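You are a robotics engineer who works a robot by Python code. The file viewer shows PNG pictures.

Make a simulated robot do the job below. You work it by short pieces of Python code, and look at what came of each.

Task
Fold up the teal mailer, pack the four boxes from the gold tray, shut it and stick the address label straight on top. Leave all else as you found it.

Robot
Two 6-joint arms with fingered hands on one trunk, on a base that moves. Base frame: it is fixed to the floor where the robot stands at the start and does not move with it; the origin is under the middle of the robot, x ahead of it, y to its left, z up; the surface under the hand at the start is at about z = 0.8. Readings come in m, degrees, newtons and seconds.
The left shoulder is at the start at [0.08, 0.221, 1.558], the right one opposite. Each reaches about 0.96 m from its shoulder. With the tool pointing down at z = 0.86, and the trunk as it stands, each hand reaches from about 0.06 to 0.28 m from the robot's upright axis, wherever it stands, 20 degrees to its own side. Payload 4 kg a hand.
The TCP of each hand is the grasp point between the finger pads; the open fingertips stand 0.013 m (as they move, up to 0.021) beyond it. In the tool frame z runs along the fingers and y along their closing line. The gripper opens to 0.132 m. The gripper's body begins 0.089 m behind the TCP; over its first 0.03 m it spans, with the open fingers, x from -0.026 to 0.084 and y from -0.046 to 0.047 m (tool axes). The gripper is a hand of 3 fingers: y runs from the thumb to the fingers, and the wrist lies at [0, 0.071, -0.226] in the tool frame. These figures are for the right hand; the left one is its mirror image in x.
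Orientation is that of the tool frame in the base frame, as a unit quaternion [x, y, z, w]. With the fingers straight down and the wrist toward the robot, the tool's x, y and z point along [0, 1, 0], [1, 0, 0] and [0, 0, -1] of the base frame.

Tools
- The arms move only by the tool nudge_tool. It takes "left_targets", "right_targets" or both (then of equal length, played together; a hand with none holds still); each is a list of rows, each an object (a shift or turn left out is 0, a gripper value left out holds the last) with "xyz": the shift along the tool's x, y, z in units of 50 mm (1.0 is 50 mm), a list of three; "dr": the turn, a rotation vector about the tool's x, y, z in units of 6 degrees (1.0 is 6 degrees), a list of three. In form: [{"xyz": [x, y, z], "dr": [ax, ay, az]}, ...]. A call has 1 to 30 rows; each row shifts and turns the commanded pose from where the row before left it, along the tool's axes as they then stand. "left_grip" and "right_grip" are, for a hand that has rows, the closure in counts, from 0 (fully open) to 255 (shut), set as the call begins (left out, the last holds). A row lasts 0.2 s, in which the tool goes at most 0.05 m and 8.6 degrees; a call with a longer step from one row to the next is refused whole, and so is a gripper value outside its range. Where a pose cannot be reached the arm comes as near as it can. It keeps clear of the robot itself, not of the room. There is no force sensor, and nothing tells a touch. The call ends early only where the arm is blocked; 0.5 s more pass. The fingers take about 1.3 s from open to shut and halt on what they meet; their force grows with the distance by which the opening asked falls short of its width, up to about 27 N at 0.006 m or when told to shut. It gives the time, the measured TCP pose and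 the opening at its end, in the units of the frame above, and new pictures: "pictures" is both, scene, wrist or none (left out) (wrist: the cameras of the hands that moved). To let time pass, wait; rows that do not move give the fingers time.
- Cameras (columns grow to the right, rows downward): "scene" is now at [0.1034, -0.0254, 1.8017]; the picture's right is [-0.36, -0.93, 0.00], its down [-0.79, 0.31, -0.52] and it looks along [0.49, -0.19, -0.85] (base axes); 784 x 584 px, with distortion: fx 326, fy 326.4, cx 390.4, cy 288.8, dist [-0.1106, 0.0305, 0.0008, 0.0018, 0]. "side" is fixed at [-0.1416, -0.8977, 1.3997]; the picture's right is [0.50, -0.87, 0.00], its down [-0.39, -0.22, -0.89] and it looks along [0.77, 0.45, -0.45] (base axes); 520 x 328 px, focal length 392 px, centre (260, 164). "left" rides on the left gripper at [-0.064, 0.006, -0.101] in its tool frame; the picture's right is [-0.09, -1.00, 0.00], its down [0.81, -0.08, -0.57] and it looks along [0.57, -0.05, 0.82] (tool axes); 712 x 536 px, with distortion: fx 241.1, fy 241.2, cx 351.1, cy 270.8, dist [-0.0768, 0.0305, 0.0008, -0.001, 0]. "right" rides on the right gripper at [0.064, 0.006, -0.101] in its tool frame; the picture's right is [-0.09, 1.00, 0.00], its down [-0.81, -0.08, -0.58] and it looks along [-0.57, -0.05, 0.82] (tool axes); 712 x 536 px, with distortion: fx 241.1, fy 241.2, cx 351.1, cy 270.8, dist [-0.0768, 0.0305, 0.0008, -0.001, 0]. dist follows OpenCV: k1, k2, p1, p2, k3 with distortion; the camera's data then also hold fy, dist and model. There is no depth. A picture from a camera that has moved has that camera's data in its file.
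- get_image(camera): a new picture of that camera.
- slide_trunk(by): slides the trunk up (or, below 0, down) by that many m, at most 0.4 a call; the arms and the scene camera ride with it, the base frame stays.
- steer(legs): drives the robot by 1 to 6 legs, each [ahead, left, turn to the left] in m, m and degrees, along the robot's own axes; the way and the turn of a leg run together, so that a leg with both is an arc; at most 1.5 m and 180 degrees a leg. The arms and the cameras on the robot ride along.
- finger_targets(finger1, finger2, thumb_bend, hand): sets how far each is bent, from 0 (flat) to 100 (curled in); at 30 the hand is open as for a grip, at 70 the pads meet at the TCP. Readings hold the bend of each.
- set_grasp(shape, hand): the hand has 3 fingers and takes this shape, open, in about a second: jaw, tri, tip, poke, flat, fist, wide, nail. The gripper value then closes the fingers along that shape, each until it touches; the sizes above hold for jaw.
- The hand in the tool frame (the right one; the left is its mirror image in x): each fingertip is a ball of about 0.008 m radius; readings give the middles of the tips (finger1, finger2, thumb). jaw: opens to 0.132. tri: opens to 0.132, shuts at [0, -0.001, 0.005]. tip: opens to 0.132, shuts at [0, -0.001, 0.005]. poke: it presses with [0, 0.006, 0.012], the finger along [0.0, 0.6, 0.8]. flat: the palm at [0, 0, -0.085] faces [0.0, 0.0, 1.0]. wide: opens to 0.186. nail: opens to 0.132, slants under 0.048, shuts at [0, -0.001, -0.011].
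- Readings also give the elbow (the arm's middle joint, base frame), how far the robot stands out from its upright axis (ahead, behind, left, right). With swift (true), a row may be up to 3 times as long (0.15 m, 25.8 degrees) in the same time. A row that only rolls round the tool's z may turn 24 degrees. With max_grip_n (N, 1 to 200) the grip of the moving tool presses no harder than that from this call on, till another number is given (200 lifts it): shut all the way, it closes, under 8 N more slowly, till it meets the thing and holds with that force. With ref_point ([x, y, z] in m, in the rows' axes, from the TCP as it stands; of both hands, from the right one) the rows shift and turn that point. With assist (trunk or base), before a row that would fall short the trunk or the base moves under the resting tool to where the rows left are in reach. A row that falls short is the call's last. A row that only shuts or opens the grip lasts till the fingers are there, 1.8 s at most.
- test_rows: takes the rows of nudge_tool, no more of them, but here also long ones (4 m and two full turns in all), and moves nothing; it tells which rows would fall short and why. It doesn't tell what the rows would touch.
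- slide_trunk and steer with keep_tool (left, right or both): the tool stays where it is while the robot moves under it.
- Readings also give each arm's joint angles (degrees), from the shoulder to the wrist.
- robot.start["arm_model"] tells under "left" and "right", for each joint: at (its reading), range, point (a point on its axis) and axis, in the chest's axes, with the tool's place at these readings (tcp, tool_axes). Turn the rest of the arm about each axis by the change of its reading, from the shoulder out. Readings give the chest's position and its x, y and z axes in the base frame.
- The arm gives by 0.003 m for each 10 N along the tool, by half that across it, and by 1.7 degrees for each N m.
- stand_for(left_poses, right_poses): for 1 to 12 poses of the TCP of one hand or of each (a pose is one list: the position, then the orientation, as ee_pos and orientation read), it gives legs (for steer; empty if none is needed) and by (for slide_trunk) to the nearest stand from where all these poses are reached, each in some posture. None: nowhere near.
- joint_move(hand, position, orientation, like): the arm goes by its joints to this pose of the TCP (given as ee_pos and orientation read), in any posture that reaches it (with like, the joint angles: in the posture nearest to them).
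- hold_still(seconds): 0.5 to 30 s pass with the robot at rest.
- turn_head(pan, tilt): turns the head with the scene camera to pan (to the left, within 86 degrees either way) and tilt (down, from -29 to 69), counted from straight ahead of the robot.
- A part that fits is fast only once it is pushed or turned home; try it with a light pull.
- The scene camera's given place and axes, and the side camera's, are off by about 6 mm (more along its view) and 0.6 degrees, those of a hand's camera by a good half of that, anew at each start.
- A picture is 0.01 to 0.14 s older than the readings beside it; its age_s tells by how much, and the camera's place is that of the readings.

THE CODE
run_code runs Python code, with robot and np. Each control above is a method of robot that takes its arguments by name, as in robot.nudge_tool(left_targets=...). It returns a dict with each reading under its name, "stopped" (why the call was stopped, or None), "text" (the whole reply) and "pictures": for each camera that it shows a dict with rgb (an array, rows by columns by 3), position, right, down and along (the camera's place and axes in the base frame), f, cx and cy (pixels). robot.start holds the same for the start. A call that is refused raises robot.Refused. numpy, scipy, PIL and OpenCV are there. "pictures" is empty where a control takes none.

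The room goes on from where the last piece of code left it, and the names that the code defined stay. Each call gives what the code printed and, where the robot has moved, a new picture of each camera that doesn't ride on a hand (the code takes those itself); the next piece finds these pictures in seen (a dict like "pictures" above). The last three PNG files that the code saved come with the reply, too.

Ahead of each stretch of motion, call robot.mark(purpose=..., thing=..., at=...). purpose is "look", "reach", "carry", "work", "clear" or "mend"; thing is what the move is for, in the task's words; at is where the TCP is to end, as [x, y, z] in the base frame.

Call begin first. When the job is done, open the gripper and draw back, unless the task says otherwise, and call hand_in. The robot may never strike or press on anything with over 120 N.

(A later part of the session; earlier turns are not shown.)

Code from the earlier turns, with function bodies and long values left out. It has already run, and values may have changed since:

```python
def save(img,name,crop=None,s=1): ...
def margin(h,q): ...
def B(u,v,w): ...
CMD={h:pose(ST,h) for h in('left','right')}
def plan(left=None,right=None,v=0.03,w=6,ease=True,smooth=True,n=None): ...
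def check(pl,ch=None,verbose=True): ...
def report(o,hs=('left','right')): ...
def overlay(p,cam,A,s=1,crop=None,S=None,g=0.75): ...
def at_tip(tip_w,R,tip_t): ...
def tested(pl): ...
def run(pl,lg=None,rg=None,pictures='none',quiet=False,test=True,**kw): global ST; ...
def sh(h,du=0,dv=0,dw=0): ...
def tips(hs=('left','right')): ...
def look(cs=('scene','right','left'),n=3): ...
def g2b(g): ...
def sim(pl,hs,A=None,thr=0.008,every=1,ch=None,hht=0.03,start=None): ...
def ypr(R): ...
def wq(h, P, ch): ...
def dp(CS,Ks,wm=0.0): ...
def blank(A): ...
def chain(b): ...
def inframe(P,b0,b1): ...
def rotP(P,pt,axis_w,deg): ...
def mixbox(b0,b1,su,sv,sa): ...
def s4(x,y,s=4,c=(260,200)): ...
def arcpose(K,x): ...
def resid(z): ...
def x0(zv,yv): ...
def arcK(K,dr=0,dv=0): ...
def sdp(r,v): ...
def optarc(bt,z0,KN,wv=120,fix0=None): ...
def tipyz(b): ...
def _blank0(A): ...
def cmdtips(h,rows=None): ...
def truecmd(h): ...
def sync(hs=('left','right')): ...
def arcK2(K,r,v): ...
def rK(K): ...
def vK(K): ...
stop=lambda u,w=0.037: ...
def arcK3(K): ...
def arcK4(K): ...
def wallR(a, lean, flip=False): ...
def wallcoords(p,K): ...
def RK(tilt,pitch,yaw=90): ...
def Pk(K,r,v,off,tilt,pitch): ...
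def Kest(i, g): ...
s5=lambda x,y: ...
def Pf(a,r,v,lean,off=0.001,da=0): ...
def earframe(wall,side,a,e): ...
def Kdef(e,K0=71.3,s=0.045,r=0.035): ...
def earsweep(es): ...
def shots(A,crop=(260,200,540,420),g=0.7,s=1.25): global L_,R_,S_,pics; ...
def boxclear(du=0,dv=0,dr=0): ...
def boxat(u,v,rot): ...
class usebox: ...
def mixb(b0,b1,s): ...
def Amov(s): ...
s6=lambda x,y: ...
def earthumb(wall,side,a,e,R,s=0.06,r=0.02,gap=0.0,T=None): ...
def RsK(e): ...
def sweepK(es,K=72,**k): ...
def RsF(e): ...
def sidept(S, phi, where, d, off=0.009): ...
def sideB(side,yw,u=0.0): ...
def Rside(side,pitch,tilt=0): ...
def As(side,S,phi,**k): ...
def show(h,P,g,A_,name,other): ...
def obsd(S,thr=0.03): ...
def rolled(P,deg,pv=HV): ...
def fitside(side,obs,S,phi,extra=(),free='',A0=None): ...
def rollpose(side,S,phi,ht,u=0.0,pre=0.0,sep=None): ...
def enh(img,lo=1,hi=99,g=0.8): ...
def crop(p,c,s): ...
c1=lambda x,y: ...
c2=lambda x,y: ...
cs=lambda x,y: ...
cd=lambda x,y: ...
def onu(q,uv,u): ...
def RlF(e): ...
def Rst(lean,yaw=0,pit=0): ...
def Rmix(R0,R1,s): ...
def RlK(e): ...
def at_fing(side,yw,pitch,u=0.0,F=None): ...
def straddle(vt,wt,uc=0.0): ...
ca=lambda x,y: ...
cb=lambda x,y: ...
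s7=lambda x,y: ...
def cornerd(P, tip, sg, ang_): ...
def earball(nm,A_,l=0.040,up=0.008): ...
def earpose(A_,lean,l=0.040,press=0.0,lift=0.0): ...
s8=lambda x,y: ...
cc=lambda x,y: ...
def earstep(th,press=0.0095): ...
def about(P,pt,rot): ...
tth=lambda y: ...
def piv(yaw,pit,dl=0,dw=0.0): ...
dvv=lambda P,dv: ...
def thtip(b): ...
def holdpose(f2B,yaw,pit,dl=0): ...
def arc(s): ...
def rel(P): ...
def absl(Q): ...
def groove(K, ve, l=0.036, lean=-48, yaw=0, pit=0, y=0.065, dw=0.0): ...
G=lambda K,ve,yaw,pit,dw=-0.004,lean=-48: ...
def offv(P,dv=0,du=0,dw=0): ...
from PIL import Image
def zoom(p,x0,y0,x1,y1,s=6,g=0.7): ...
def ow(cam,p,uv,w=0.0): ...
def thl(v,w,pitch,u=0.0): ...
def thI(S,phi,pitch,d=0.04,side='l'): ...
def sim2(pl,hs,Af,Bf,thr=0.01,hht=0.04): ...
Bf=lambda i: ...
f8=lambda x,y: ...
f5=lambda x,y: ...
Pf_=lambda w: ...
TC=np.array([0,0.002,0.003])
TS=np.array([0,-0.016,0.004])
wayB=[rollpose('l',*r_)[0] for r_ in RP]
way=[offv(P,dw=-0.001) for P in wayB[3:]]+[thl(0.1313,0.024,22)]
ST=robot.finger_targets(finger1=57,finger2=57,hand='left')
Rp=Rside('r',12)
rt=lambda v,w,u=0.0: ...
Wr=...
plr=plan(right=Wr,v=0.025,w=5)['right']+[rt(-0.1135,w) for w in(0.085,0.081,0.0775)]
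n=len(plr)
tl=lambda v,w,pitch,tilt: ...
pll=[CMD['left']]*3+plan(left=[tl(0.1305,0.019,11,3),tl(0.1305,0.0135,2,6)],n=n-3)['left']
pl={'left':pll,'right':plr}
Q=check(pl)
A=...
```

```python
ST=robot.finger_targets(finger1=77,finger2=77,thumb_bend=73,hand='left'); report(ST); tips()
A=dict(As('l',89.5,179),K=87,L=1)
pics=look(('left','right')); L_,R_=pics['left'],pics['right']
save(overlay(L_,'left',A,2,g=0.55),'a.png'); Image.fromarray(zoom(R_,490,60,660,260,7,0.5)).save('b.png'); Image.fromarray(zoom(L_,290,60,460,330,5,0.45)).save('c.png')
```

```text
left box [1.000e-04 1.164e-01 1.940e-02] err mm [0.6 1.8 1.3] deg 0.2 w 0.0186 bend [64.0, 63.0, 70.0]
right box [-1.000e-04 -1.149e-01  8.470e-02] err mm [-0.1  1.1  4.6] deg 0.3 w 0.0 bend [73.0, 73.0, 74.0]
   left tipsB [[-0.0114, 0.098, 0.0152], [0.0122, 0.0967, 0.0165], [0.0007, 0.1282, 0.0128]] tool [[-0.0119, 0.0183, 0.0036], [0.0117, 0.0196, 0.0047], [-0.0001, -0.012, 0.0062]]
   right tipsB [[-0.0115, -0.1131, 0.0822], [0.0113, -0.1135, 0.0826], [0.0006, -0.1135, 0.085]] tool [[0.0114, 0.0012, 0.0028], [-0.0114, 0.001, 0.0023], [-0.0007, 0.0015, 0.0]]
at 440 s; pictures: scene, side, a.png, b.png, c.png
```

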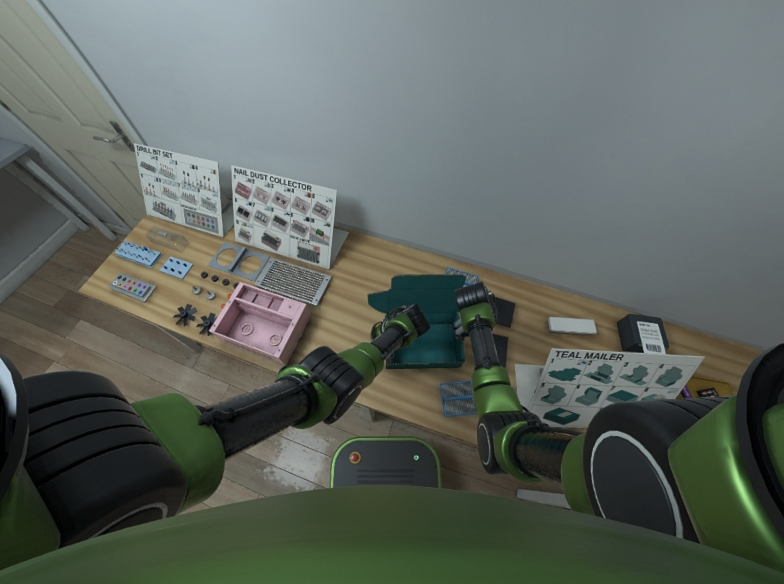

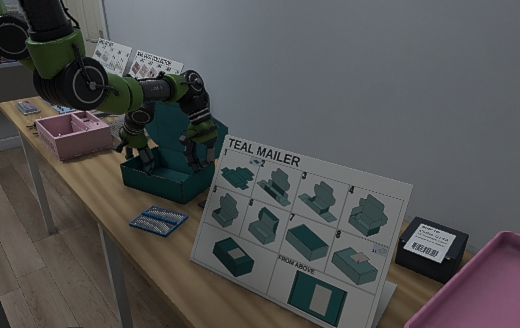

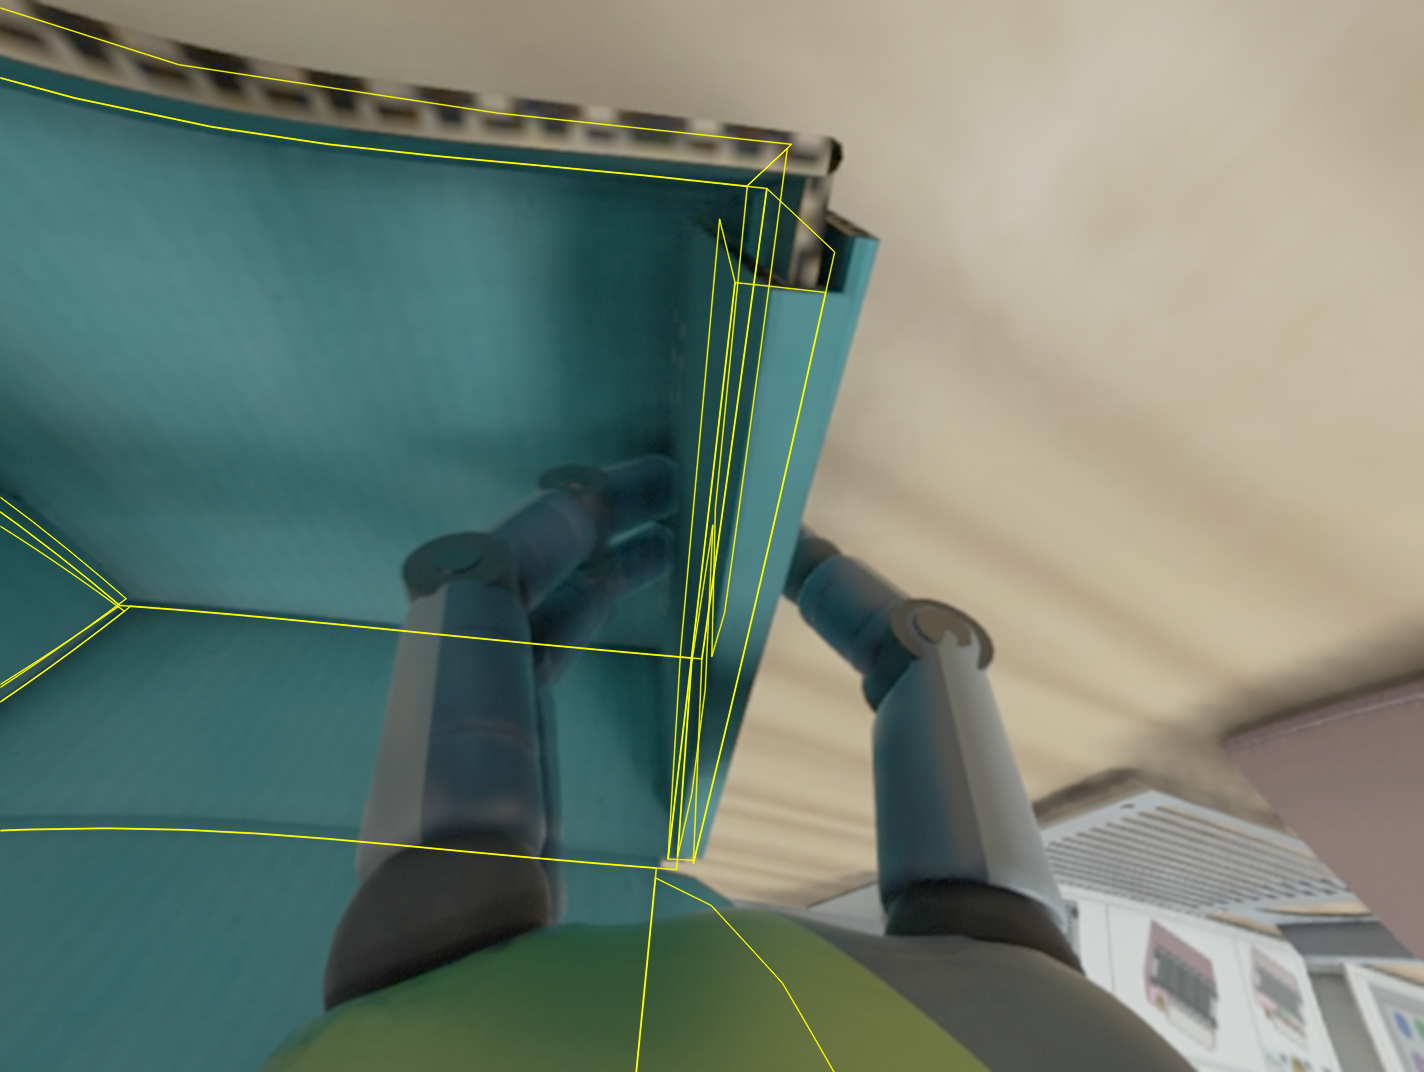

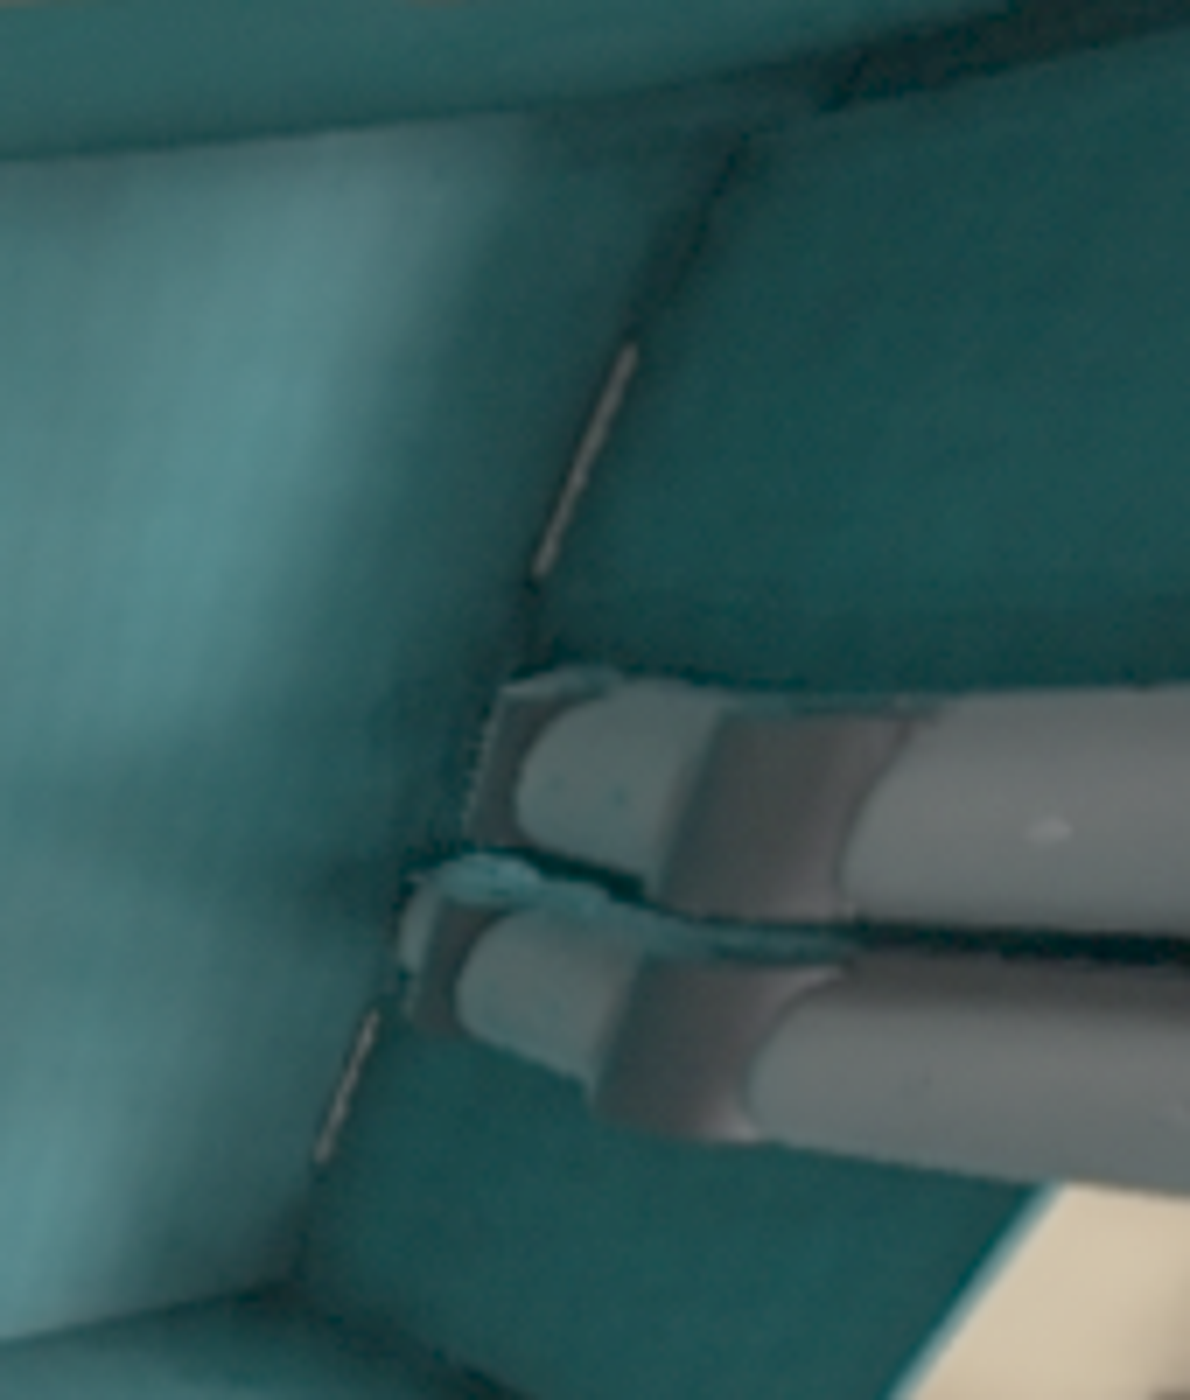

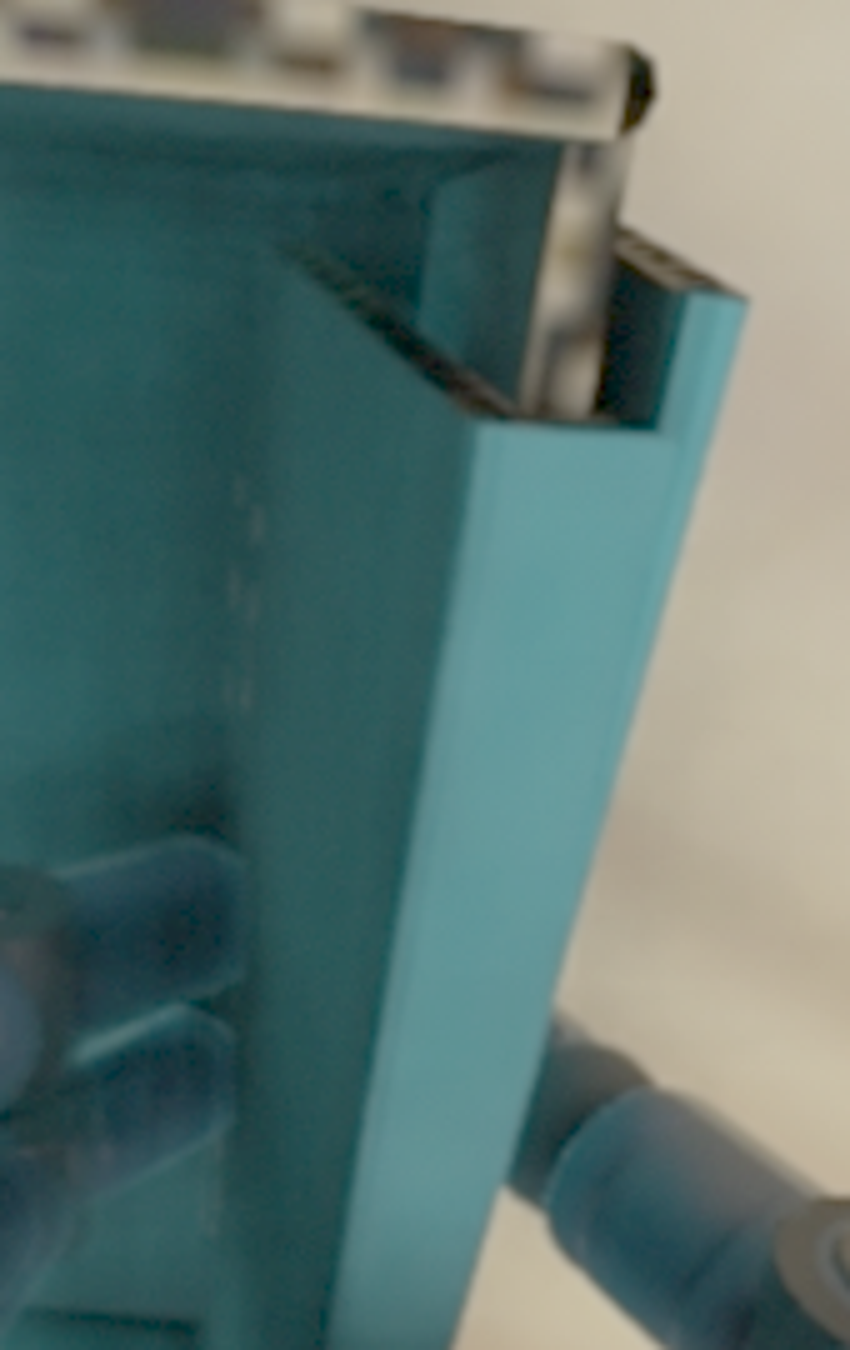

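```python
run({'left':[CMD['left']]*2},lg=255); report(ST); tips(('left',))
pics=look(('left','right')); L_,R_=pics['left'],pics['right']
Image.fromarray(zoom(R_,490,60,660,260,7,0.5)).save('b.png'); Image.fromarray(zoom(L_,290,60,460,330,5,0.45)).save('c.png')
```

```text
left box [0.0004 0.1152 0.0165] err mm [ 0.9  0.5 -1.6] deg 0.4 w 0.0063 bend [68.0, 67.0, 71.0]
left box [0.0004 0.1152 0.0165] err mm [ 0.9  0.5 -1.6] deg 0.4 w 0.0063 bend [68.0, 67.0, 71.0]
right box [ 0.0002 -0.116   0.0839] err mm [0.2 0.1 3.8] deg 0.3 w 0.0 bend [74.0, 73.0, 74.0]
   left tipsB [[-0.0106, 0.1016, 0.0128], [0.0132, 0.1028, 0.0133], [0.001, 0.1226, 0.0139]] tool [[-0.0113, 0.0135, 0.003], [0.0125, 0.0122, 0.0048], [0.0003, -0.0075, 0.0023]]
at 441 s; pictures: scene, side, b.png, c.png
```

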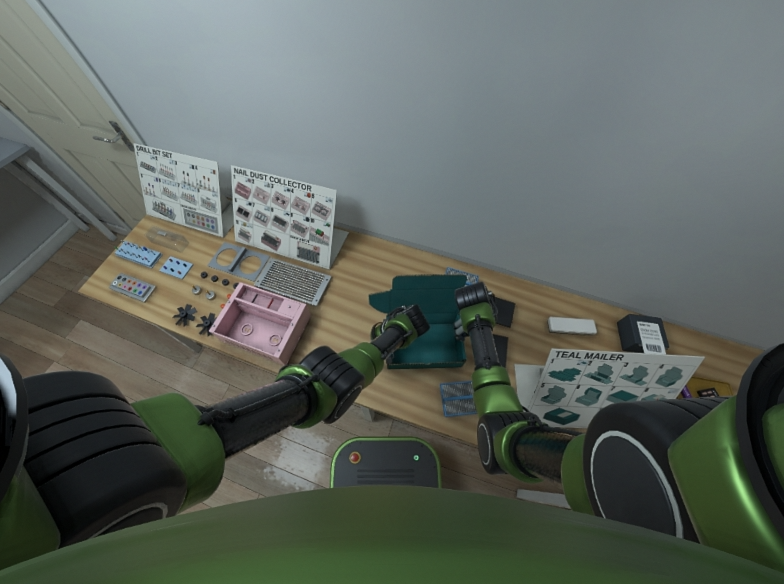

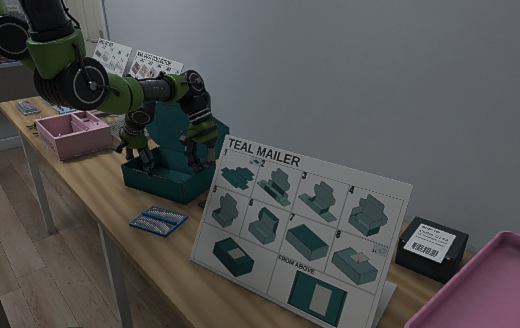

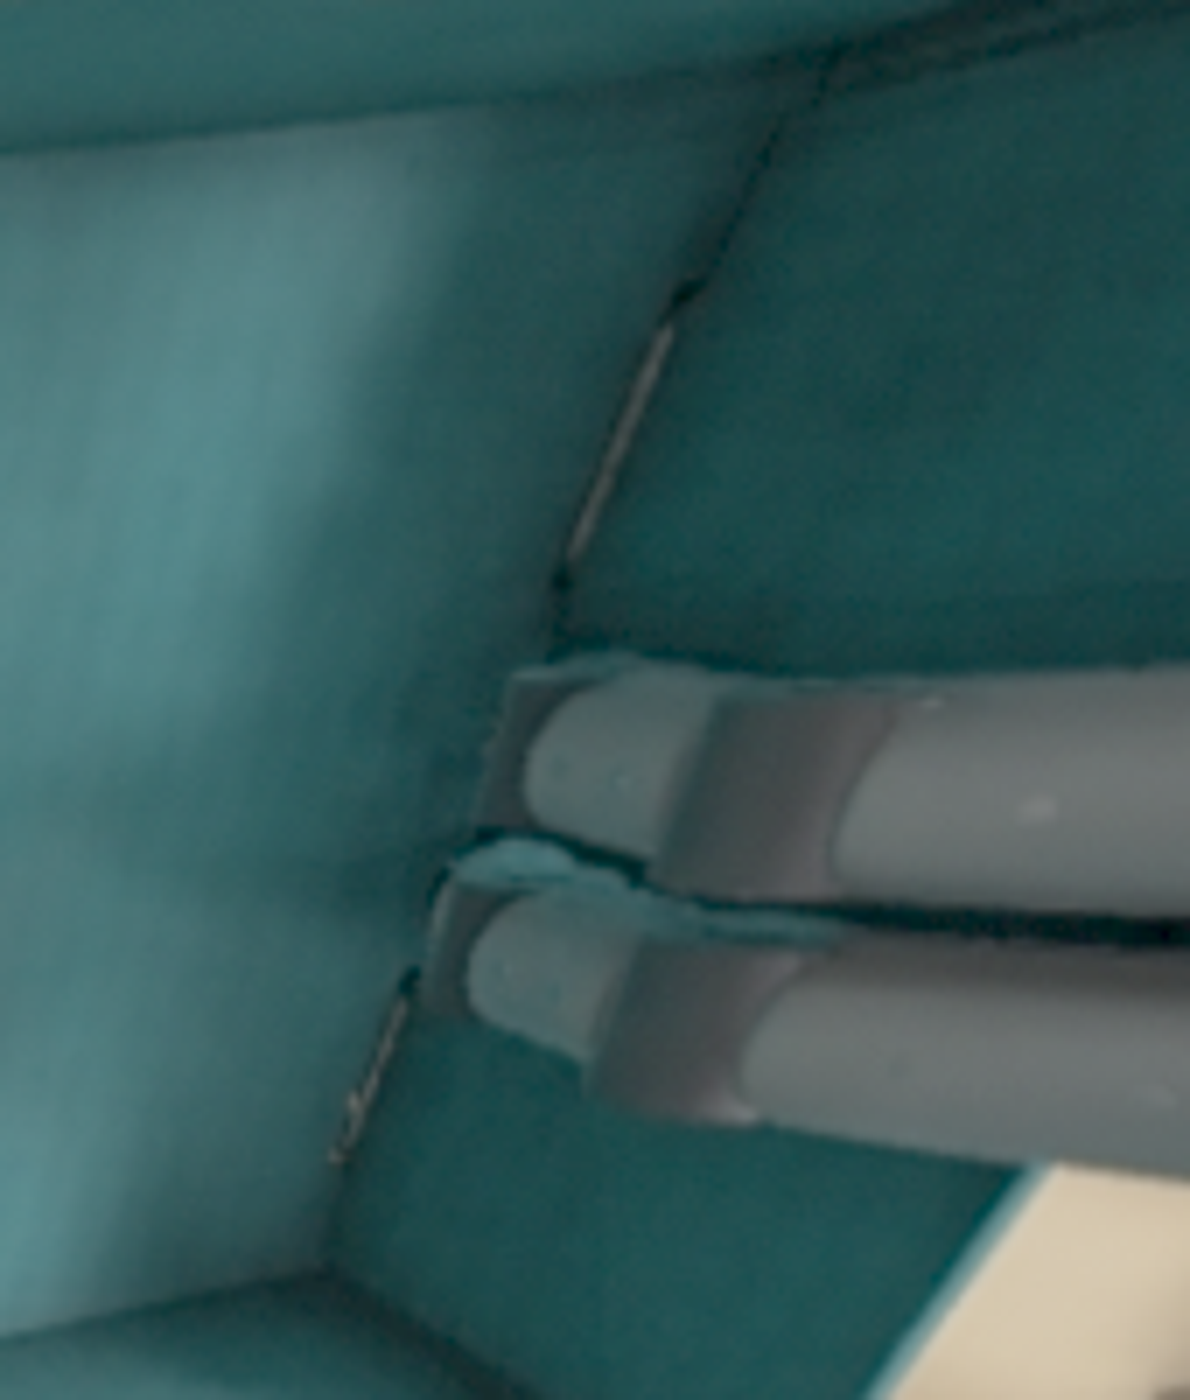

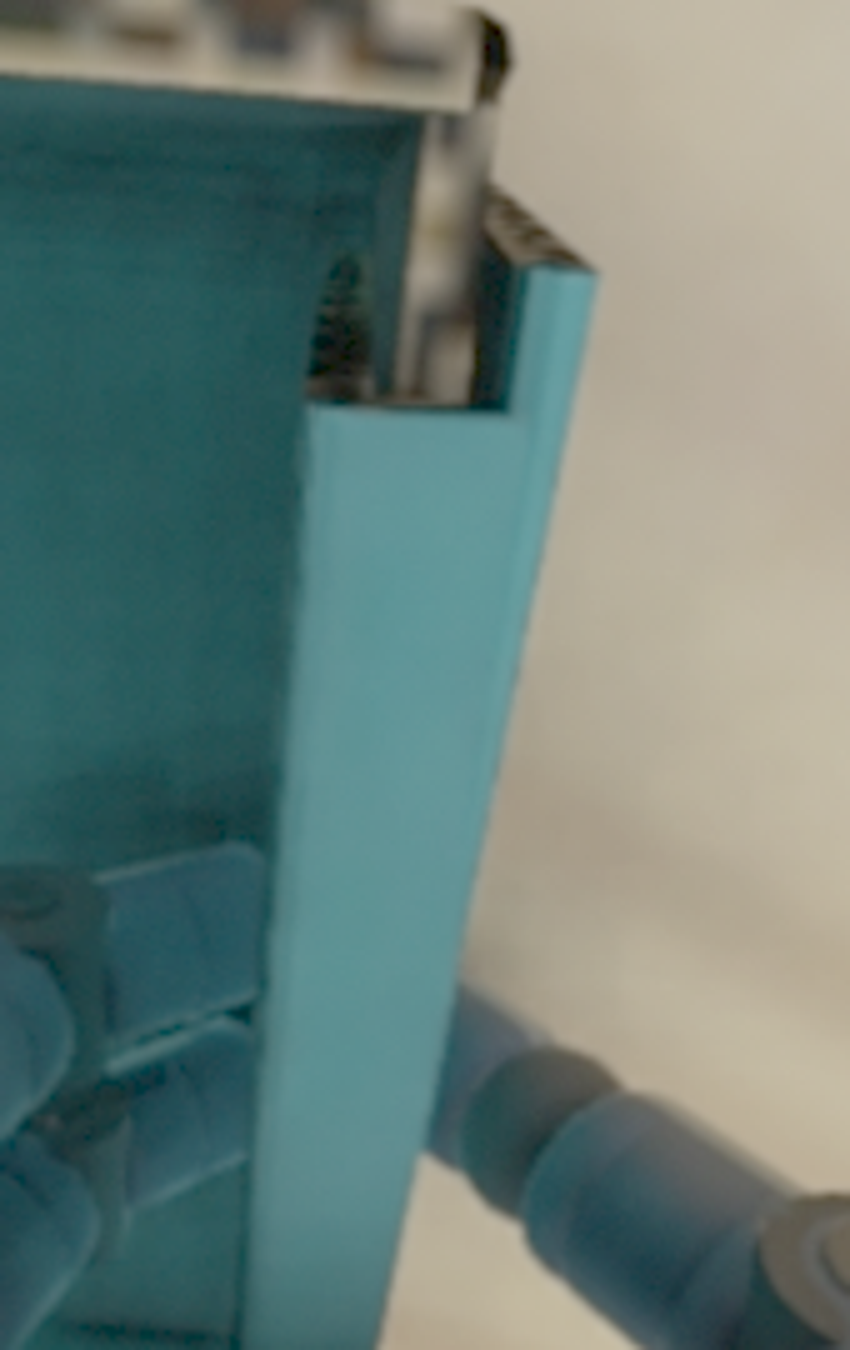

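```python
a=ow('left',L_,(290+308/5,60+405/5),0.076); b=ow('left',L_,(290+596/5,60+272/5),0.074); print(a,b)
vs=(a[1]+b[1])/2
FB=np.array([0,0.029,0.005]); RpL=Rside('l',12)
robot.mark(purpose='work',thing='tabs of the left inner wall',at=sh('left',dw=-0.0025)[0].round(3).tolist())
run(plan(left=[sh('left',dw=-0.0025)],n=2),quiet=True)
fl=lambda v,w,R=RpL:at_tip(B(0.0,v,w),R,FB)
way=[offv(CMD['left'],dw=0.012),fl(vs-0.028,0.05,Rside('l',6,3)),fl(vs-0.024,0.088,Rside('l',10,1)),fl(vs-0.009,0.096),fl(vs,0.090)]
pl={'left':[CMD['left']]*2+plan(left=way,v=0.02,w=5)['left']+[fl(vs,w) for w in(0.085,0.081,0.077)]}
sim(pl,{'left':('jaw',0,(57.5,57.5)),'right':('jaw',0,(73,73))},As('l',90,180),thr=0.004,every=1,hht=0.03)
print([ (g,round(g2b(g),1)) for g in (165,170,175,180)])
```

```text
[-0.073   0.1082  0.076 ] [-0.0771  0.1163  0.074 ]
left rows 11 min margin 19 max err 0.0001 max joint step 9 end q [-30.  13.   0.  64. -24. -92. -57.]
0  L{base: (2, f12), TABLE: (4, f12)}
1  L{base: (2, f12), TABLE: (4, f12)}
9  L{Sl: (2, f12), Pl: (0, f12), Il: (1, f12)}
10  L{Sl: (-1, f12), Pl: (-4, f12), Il: (-3, f12)}
[(165, 55.9), (170, 56.7), (175, 57.5), (180, 58.2)]
at 441 s; pictures: scene, side
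```

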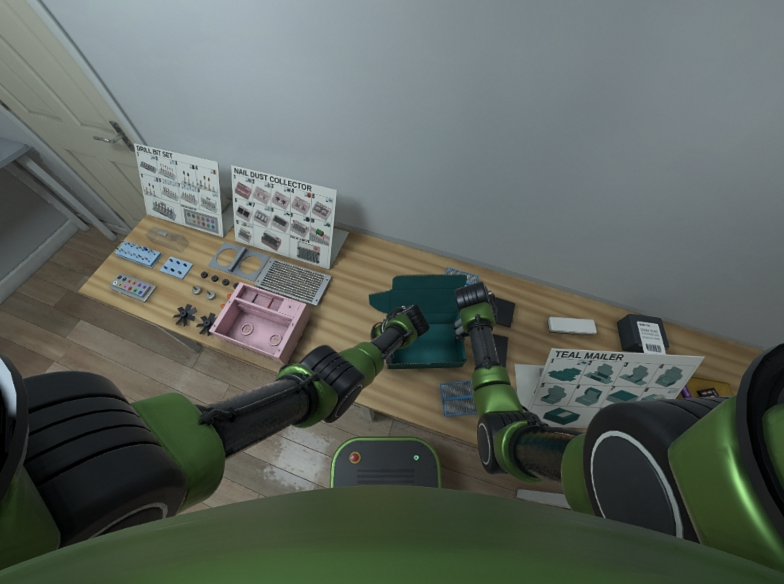

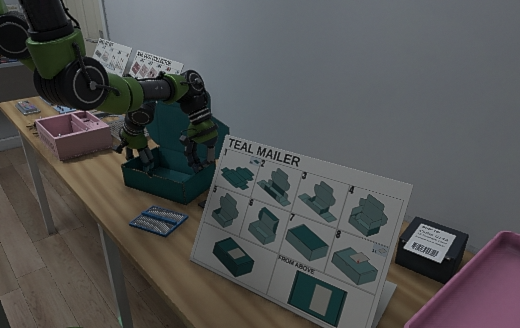

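```python
robot.mark(purpose='work',thing='top of the left wall of the teal mailer',at=pl['left'][-1][0].round(3).tolist())
run({'left':pl['left'][:-3]},lg=174); tips(('left',))
pics=look(('left','right')); L_,R_=pics['left'],pics['right']
Image.fromarray(zoom(R_,490,60,660,260,7,0.5)).save('b.png'); save(overlay(L_,'left',A,2,g=0.6),'a.png')
```

```text
left box [0.0009 0.1405 0.0896] err mm [ 0.9 -1.2  0.7] deg 0.3 w 0.0423 bend [57.0, 57.0, 57.0]
   left tipsB [[-0.0107, 0.1111, 0.0895], [0.0128, 0.1111, 0.0904], [0.0004, 0.1692, 0.0794]] tool [[-0.0116, 0.0287, 0.0062], [0.0119, 0.029, 0.0052], [-0.0004, -0.0302, 0.004]]
at 445 s; pictures: scene, side, b.png, a.png
```

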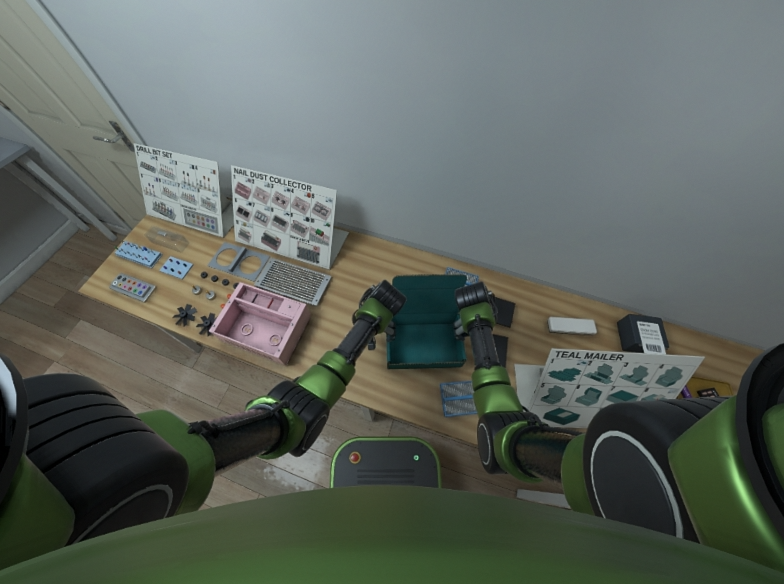

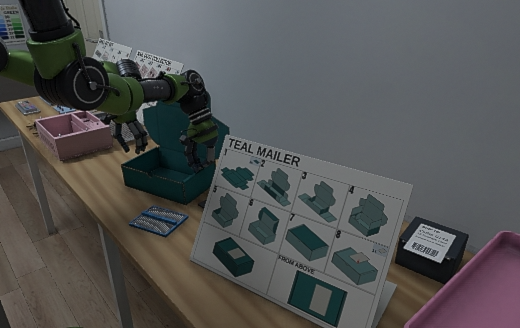

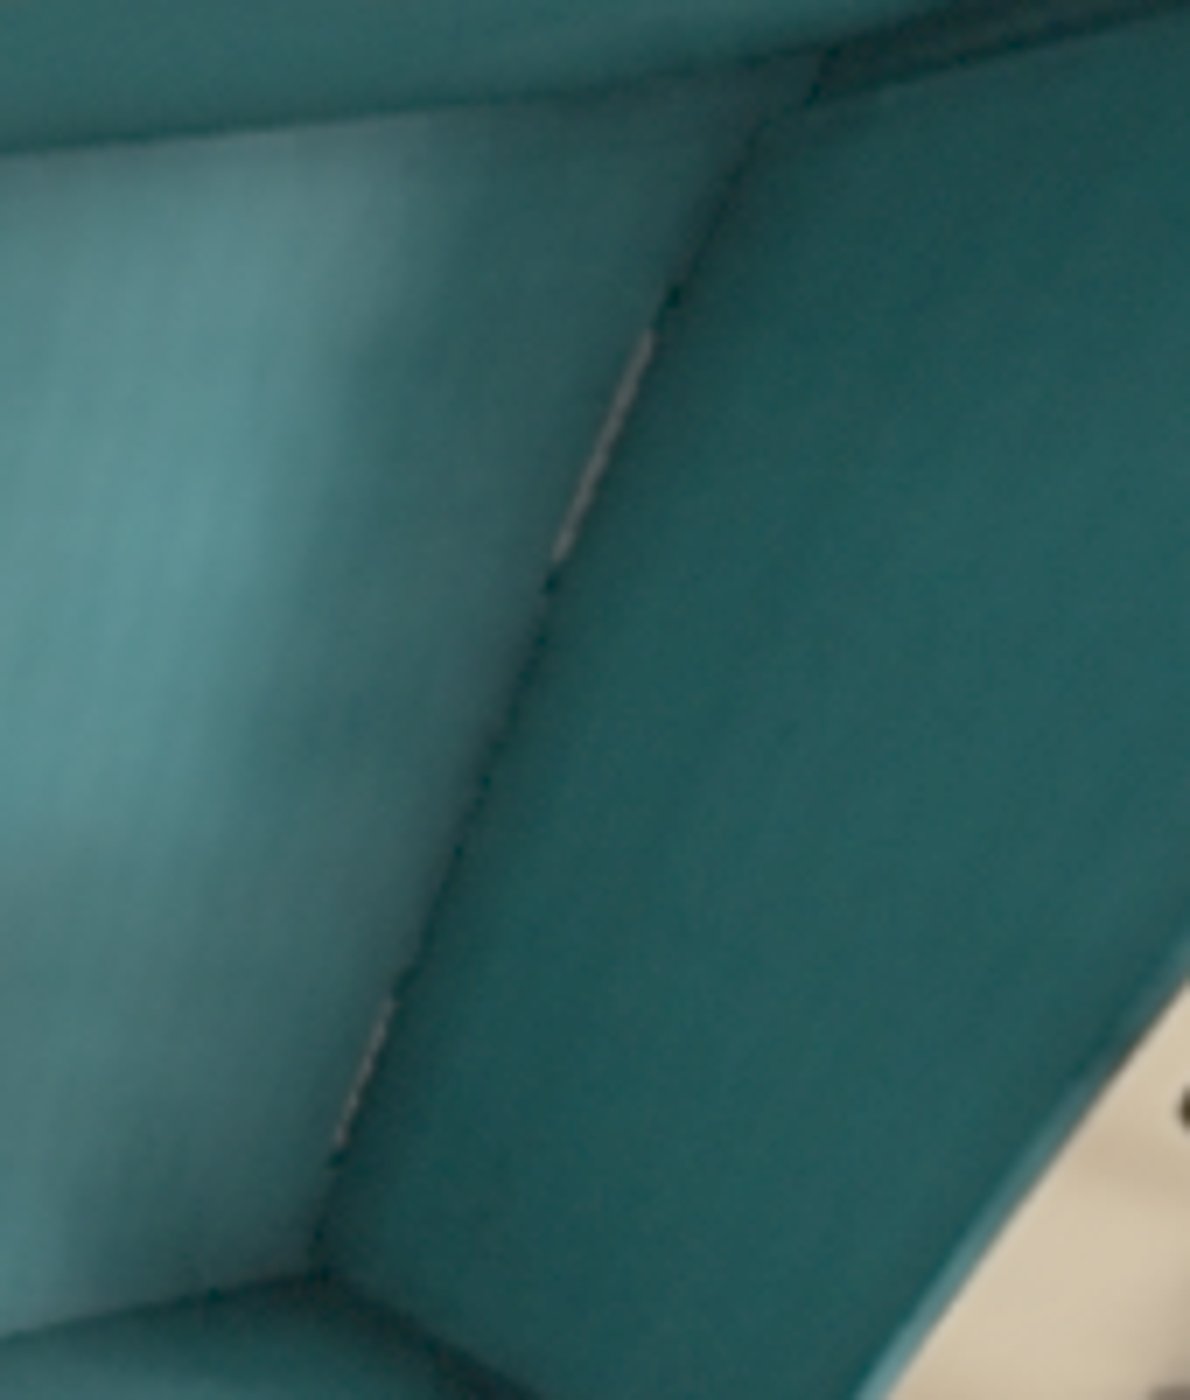

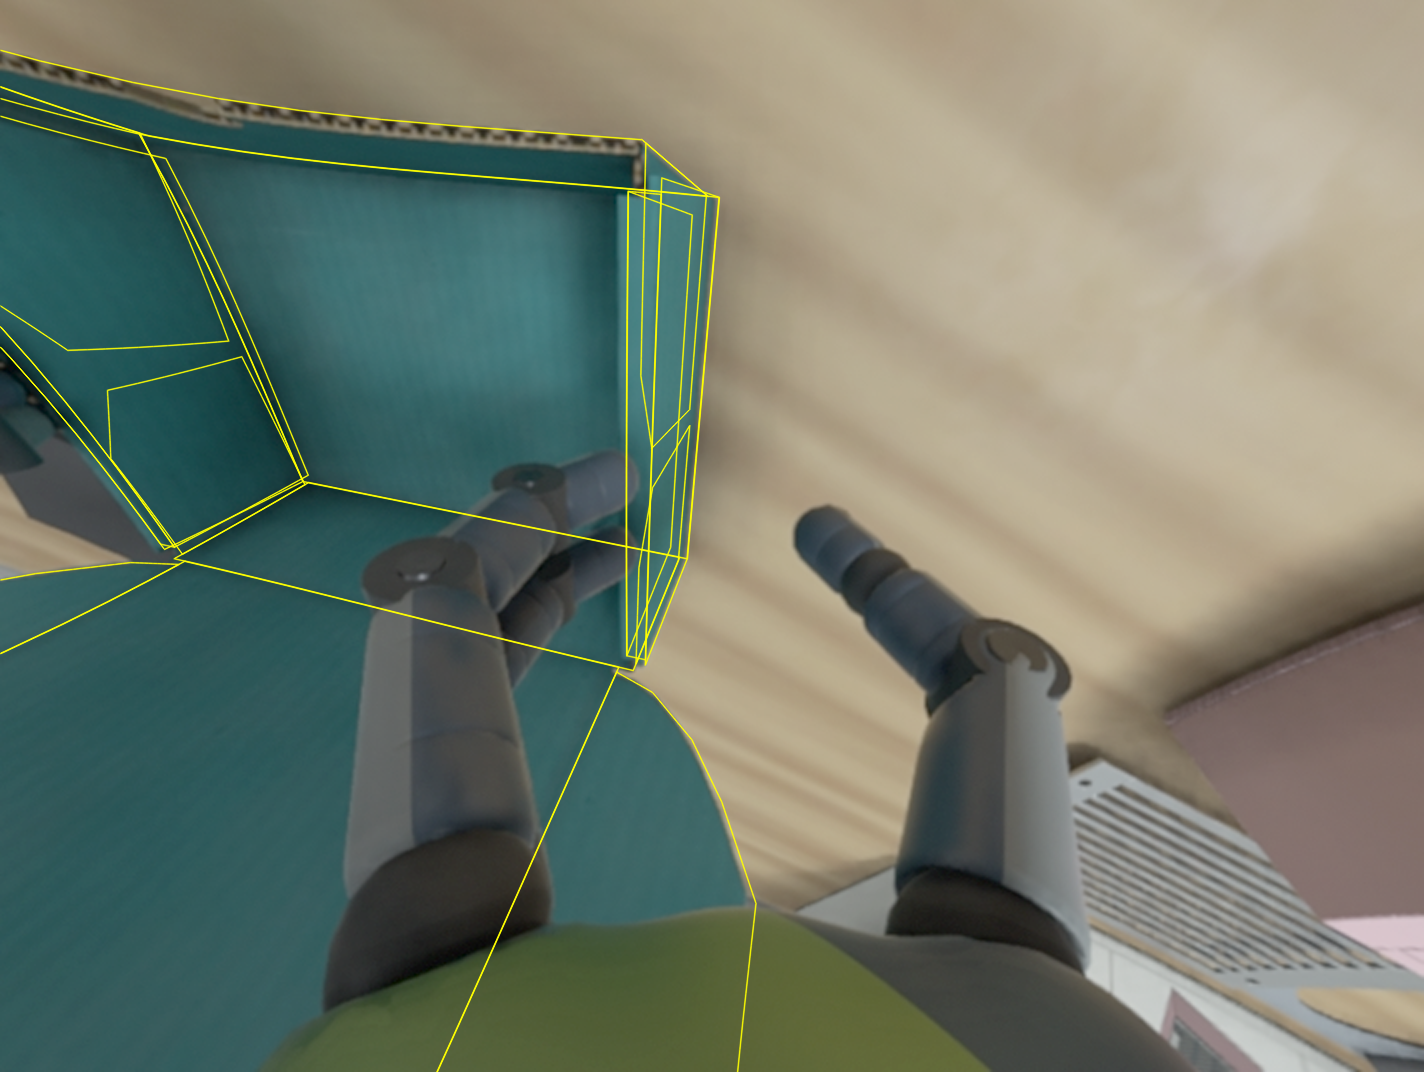

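```python
run({'left':pl['left'][-3:]}); report(ST,('right',)); tips()
R0=R_
pics=look(('left','right')); L_,R_=pics['left'],pics['right']
Image.fromarray(np.hstack([zoom(R0,510,60,630,260,7,0.5),zoom(R_,510,60,630,260,7,0.5)])).save('b.png'); Image.fromarray(zoom(L_,50,50,200,290,6,0.5)).save('a.png')
```

```text
left box [0.0004 0.141  0.0808] err mm [ 0.4 -0.7  4.9] deg 0.3 w 0.0435 bend [57.0, 57.0, 57.0]
right box [ 1.000e-04 -1.158e-01  8.400e-02] err mm [0.1 0.3 3.9] deg 0.3 w 0.0 bend [74.0, 73.0, 74.0]
   left tipsB [[-0.0115, 0.1114, 0.082], [0.0123, 0.1116, 0.0818], [-0.0, 0.1697, 0.0704]] tool [[-0.0119, 0.0292, 0.0051], [0.0119, 0.029, 0.0052], [-0.0004, -0.0302, 0.004]]
   right tipsB [[-0.0123, -0.1155, 0.0821], [0.0121, -0.1142, 0.0821], [0.0008, -0.1143, 0.0843]] tool [[0.0124, -0.0002, 0.0018], [-0.012, 0.0012, 0.0022], [-0.0007, 0.0015, 0.0]]
at 446 s; pictures: scene, side, b.png, a.png
```

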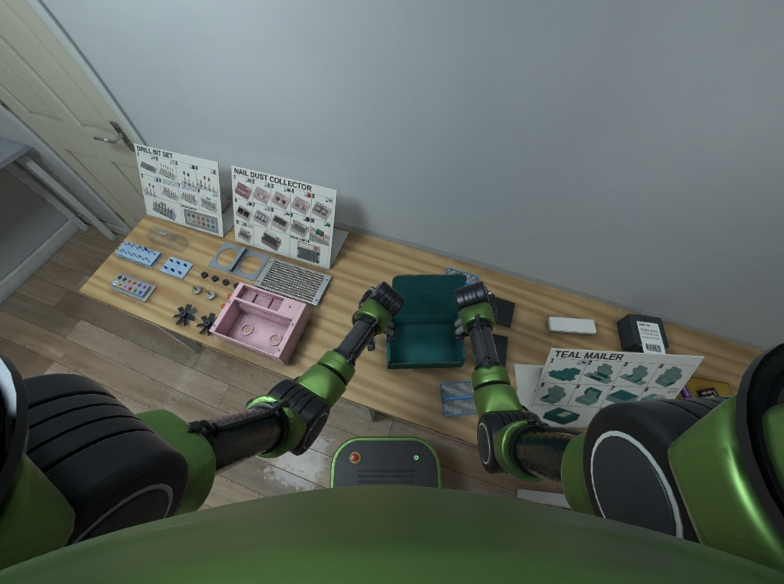

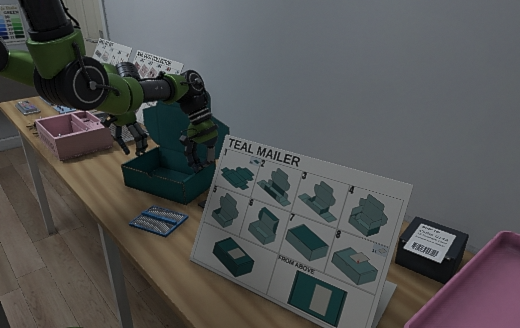

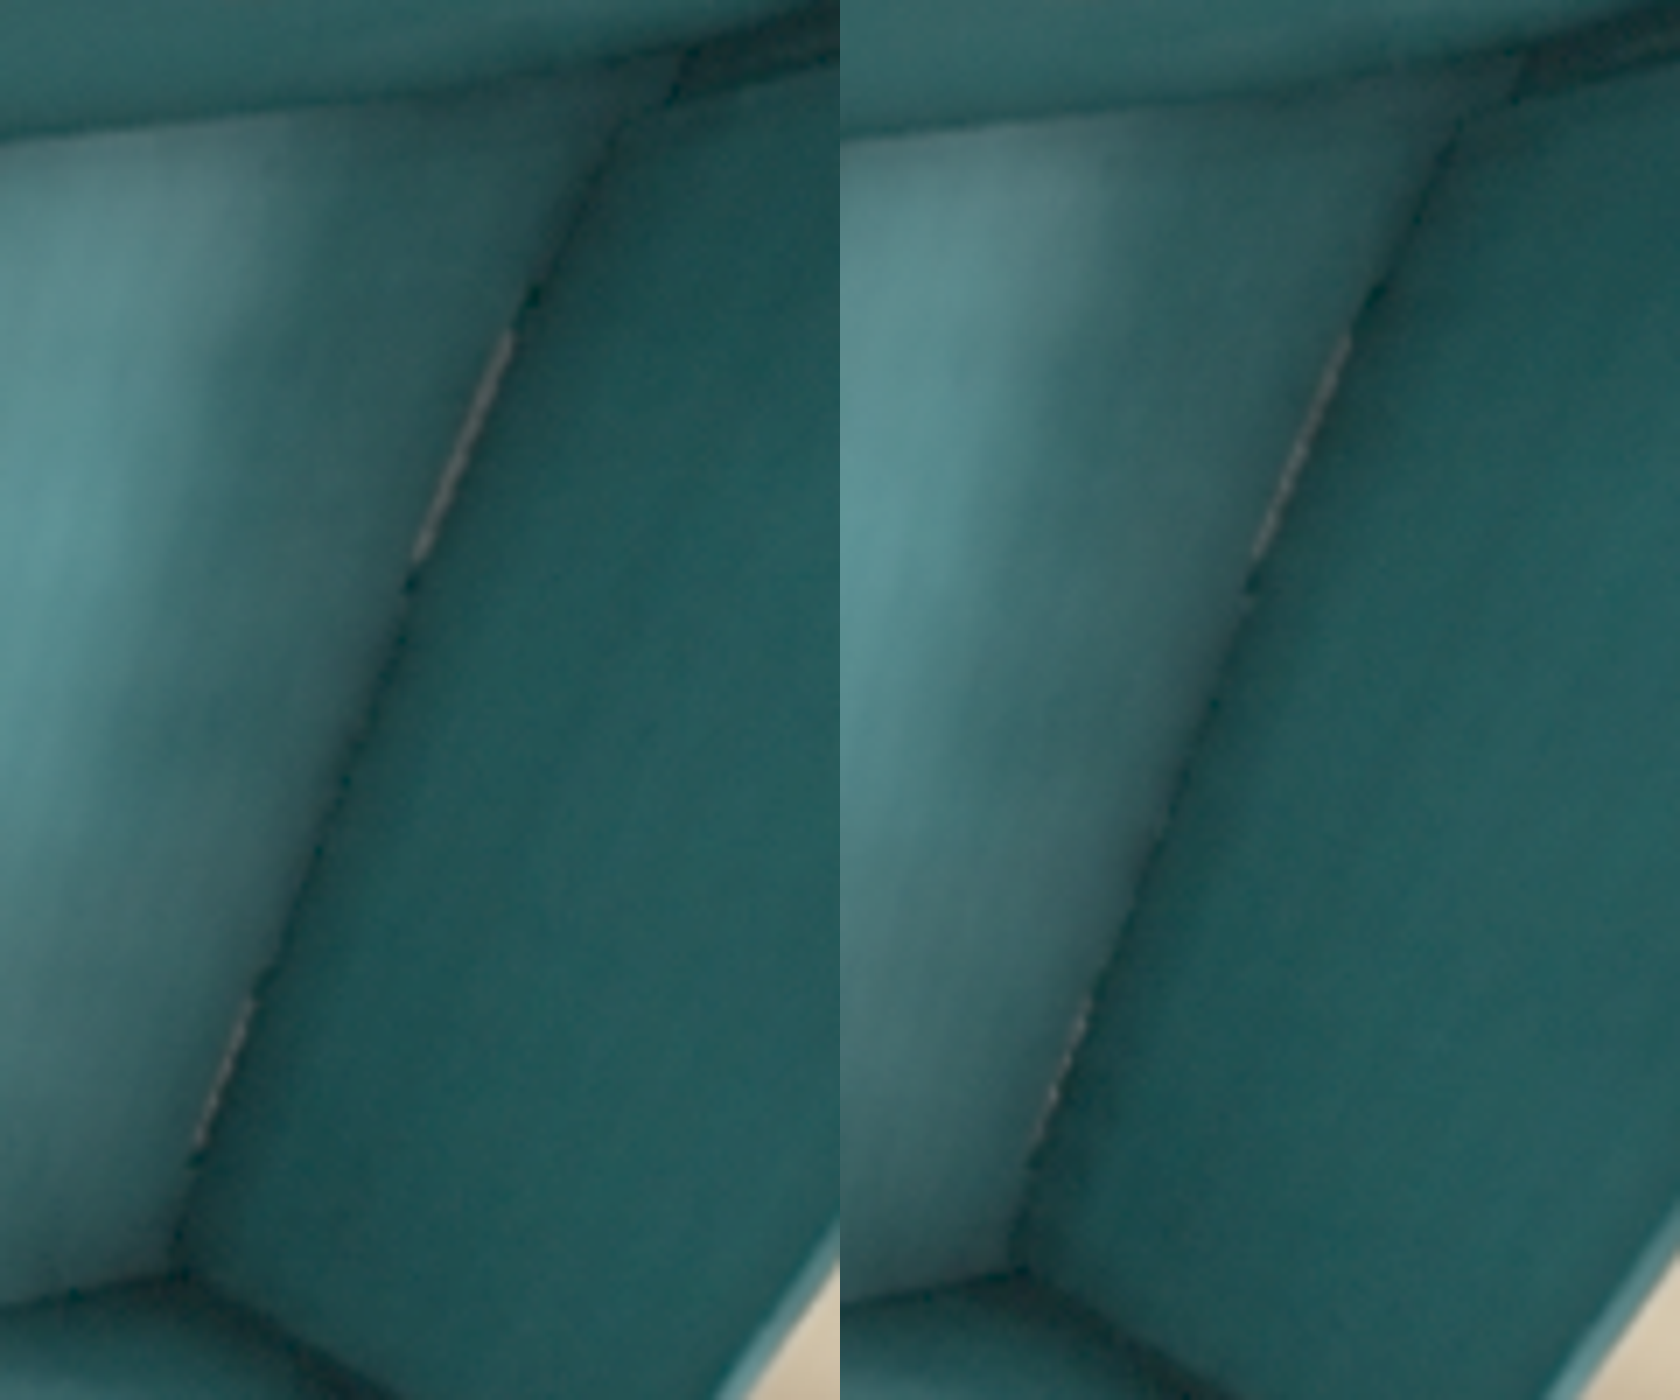

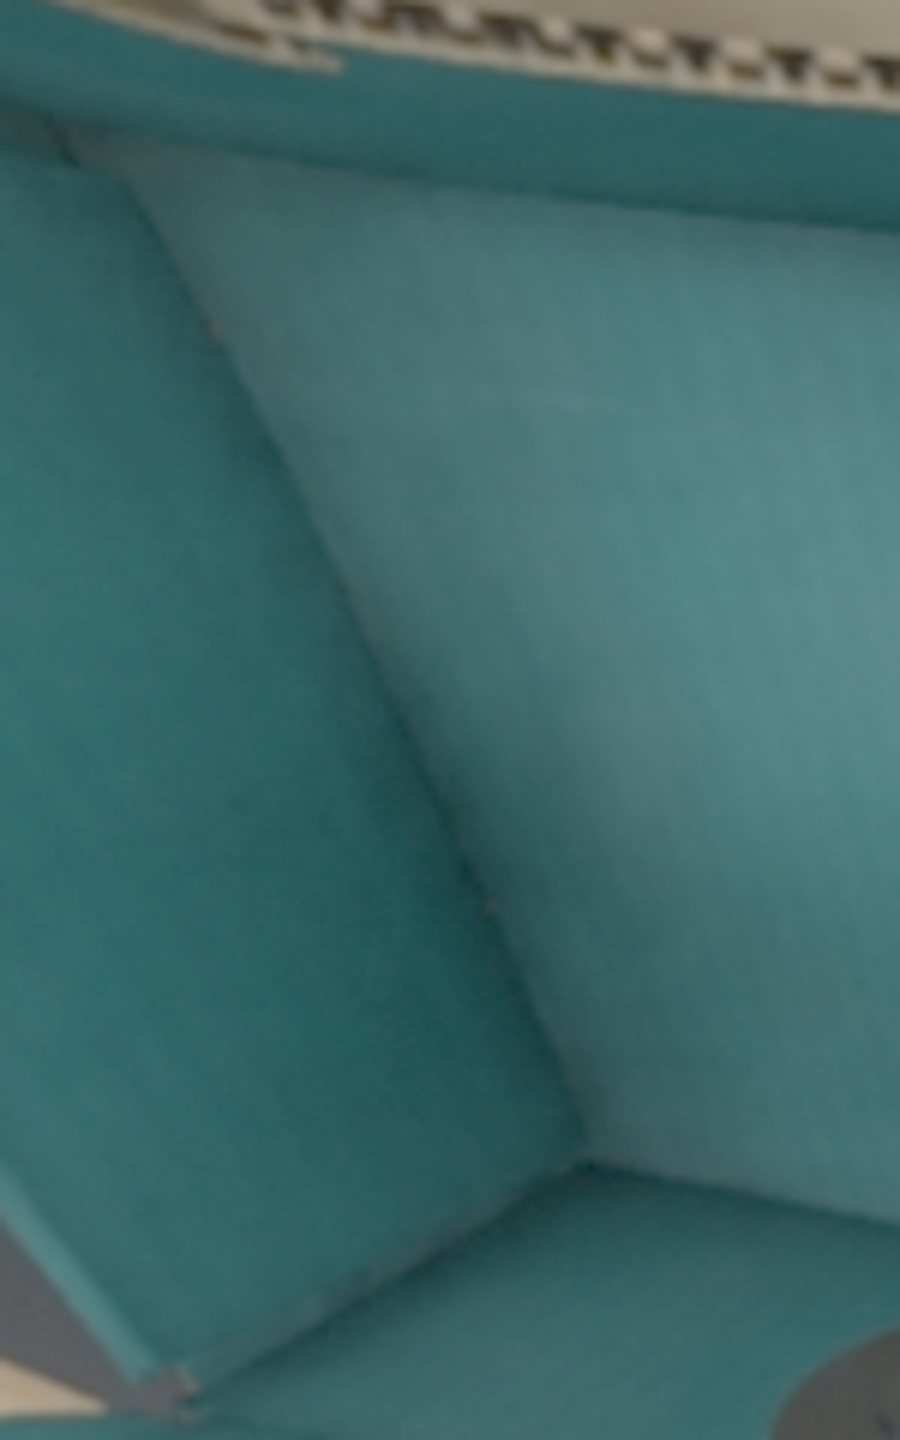

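```python
run(plan(left=[sh('left',dw=-0.004,dv=-0.002)],n=3)); report(ST,('right',)); tips(('left',))
R0=R_
pics=look(('left','right')); L_,R_=pics['left'],pics['right']
Image.fromarray(np.hstack([zoom(R0,510,60,630,260,7,0.5),zoom(R_,510,60,630,260,7,0.5)])).save('b.png'); Image.fromarray(zoom(L_,250,50,400,350,5,0.5)).save('a.png')
```

```text
left box [0.0017 0.1392 0.0796] err mm [ 1.7 -0.5  7.7] deg 0.9 w 0.0423 bend [58.0, 59.0, 57.0]
right box [ 1.000e-04 -1.156e-01  8.400e-02] err mm [0.1 0.5 3.9] deg 0.3 w 0.0 bend [74.0, 73.0, 74.0]
   left tipsB [[-0.0106, 0.1105, 0.0821], [0.0137, 0.112, 0.0818], [0.0014, 0.1677, 0.0689]] tool [[-0.0123, 0.0285, 0.0039], [0.012, 0.027, 0.0039], [-0.0004, -0.0302, 0.004]]
at 447 s; pictures: scene, side, b.png, a.png
```

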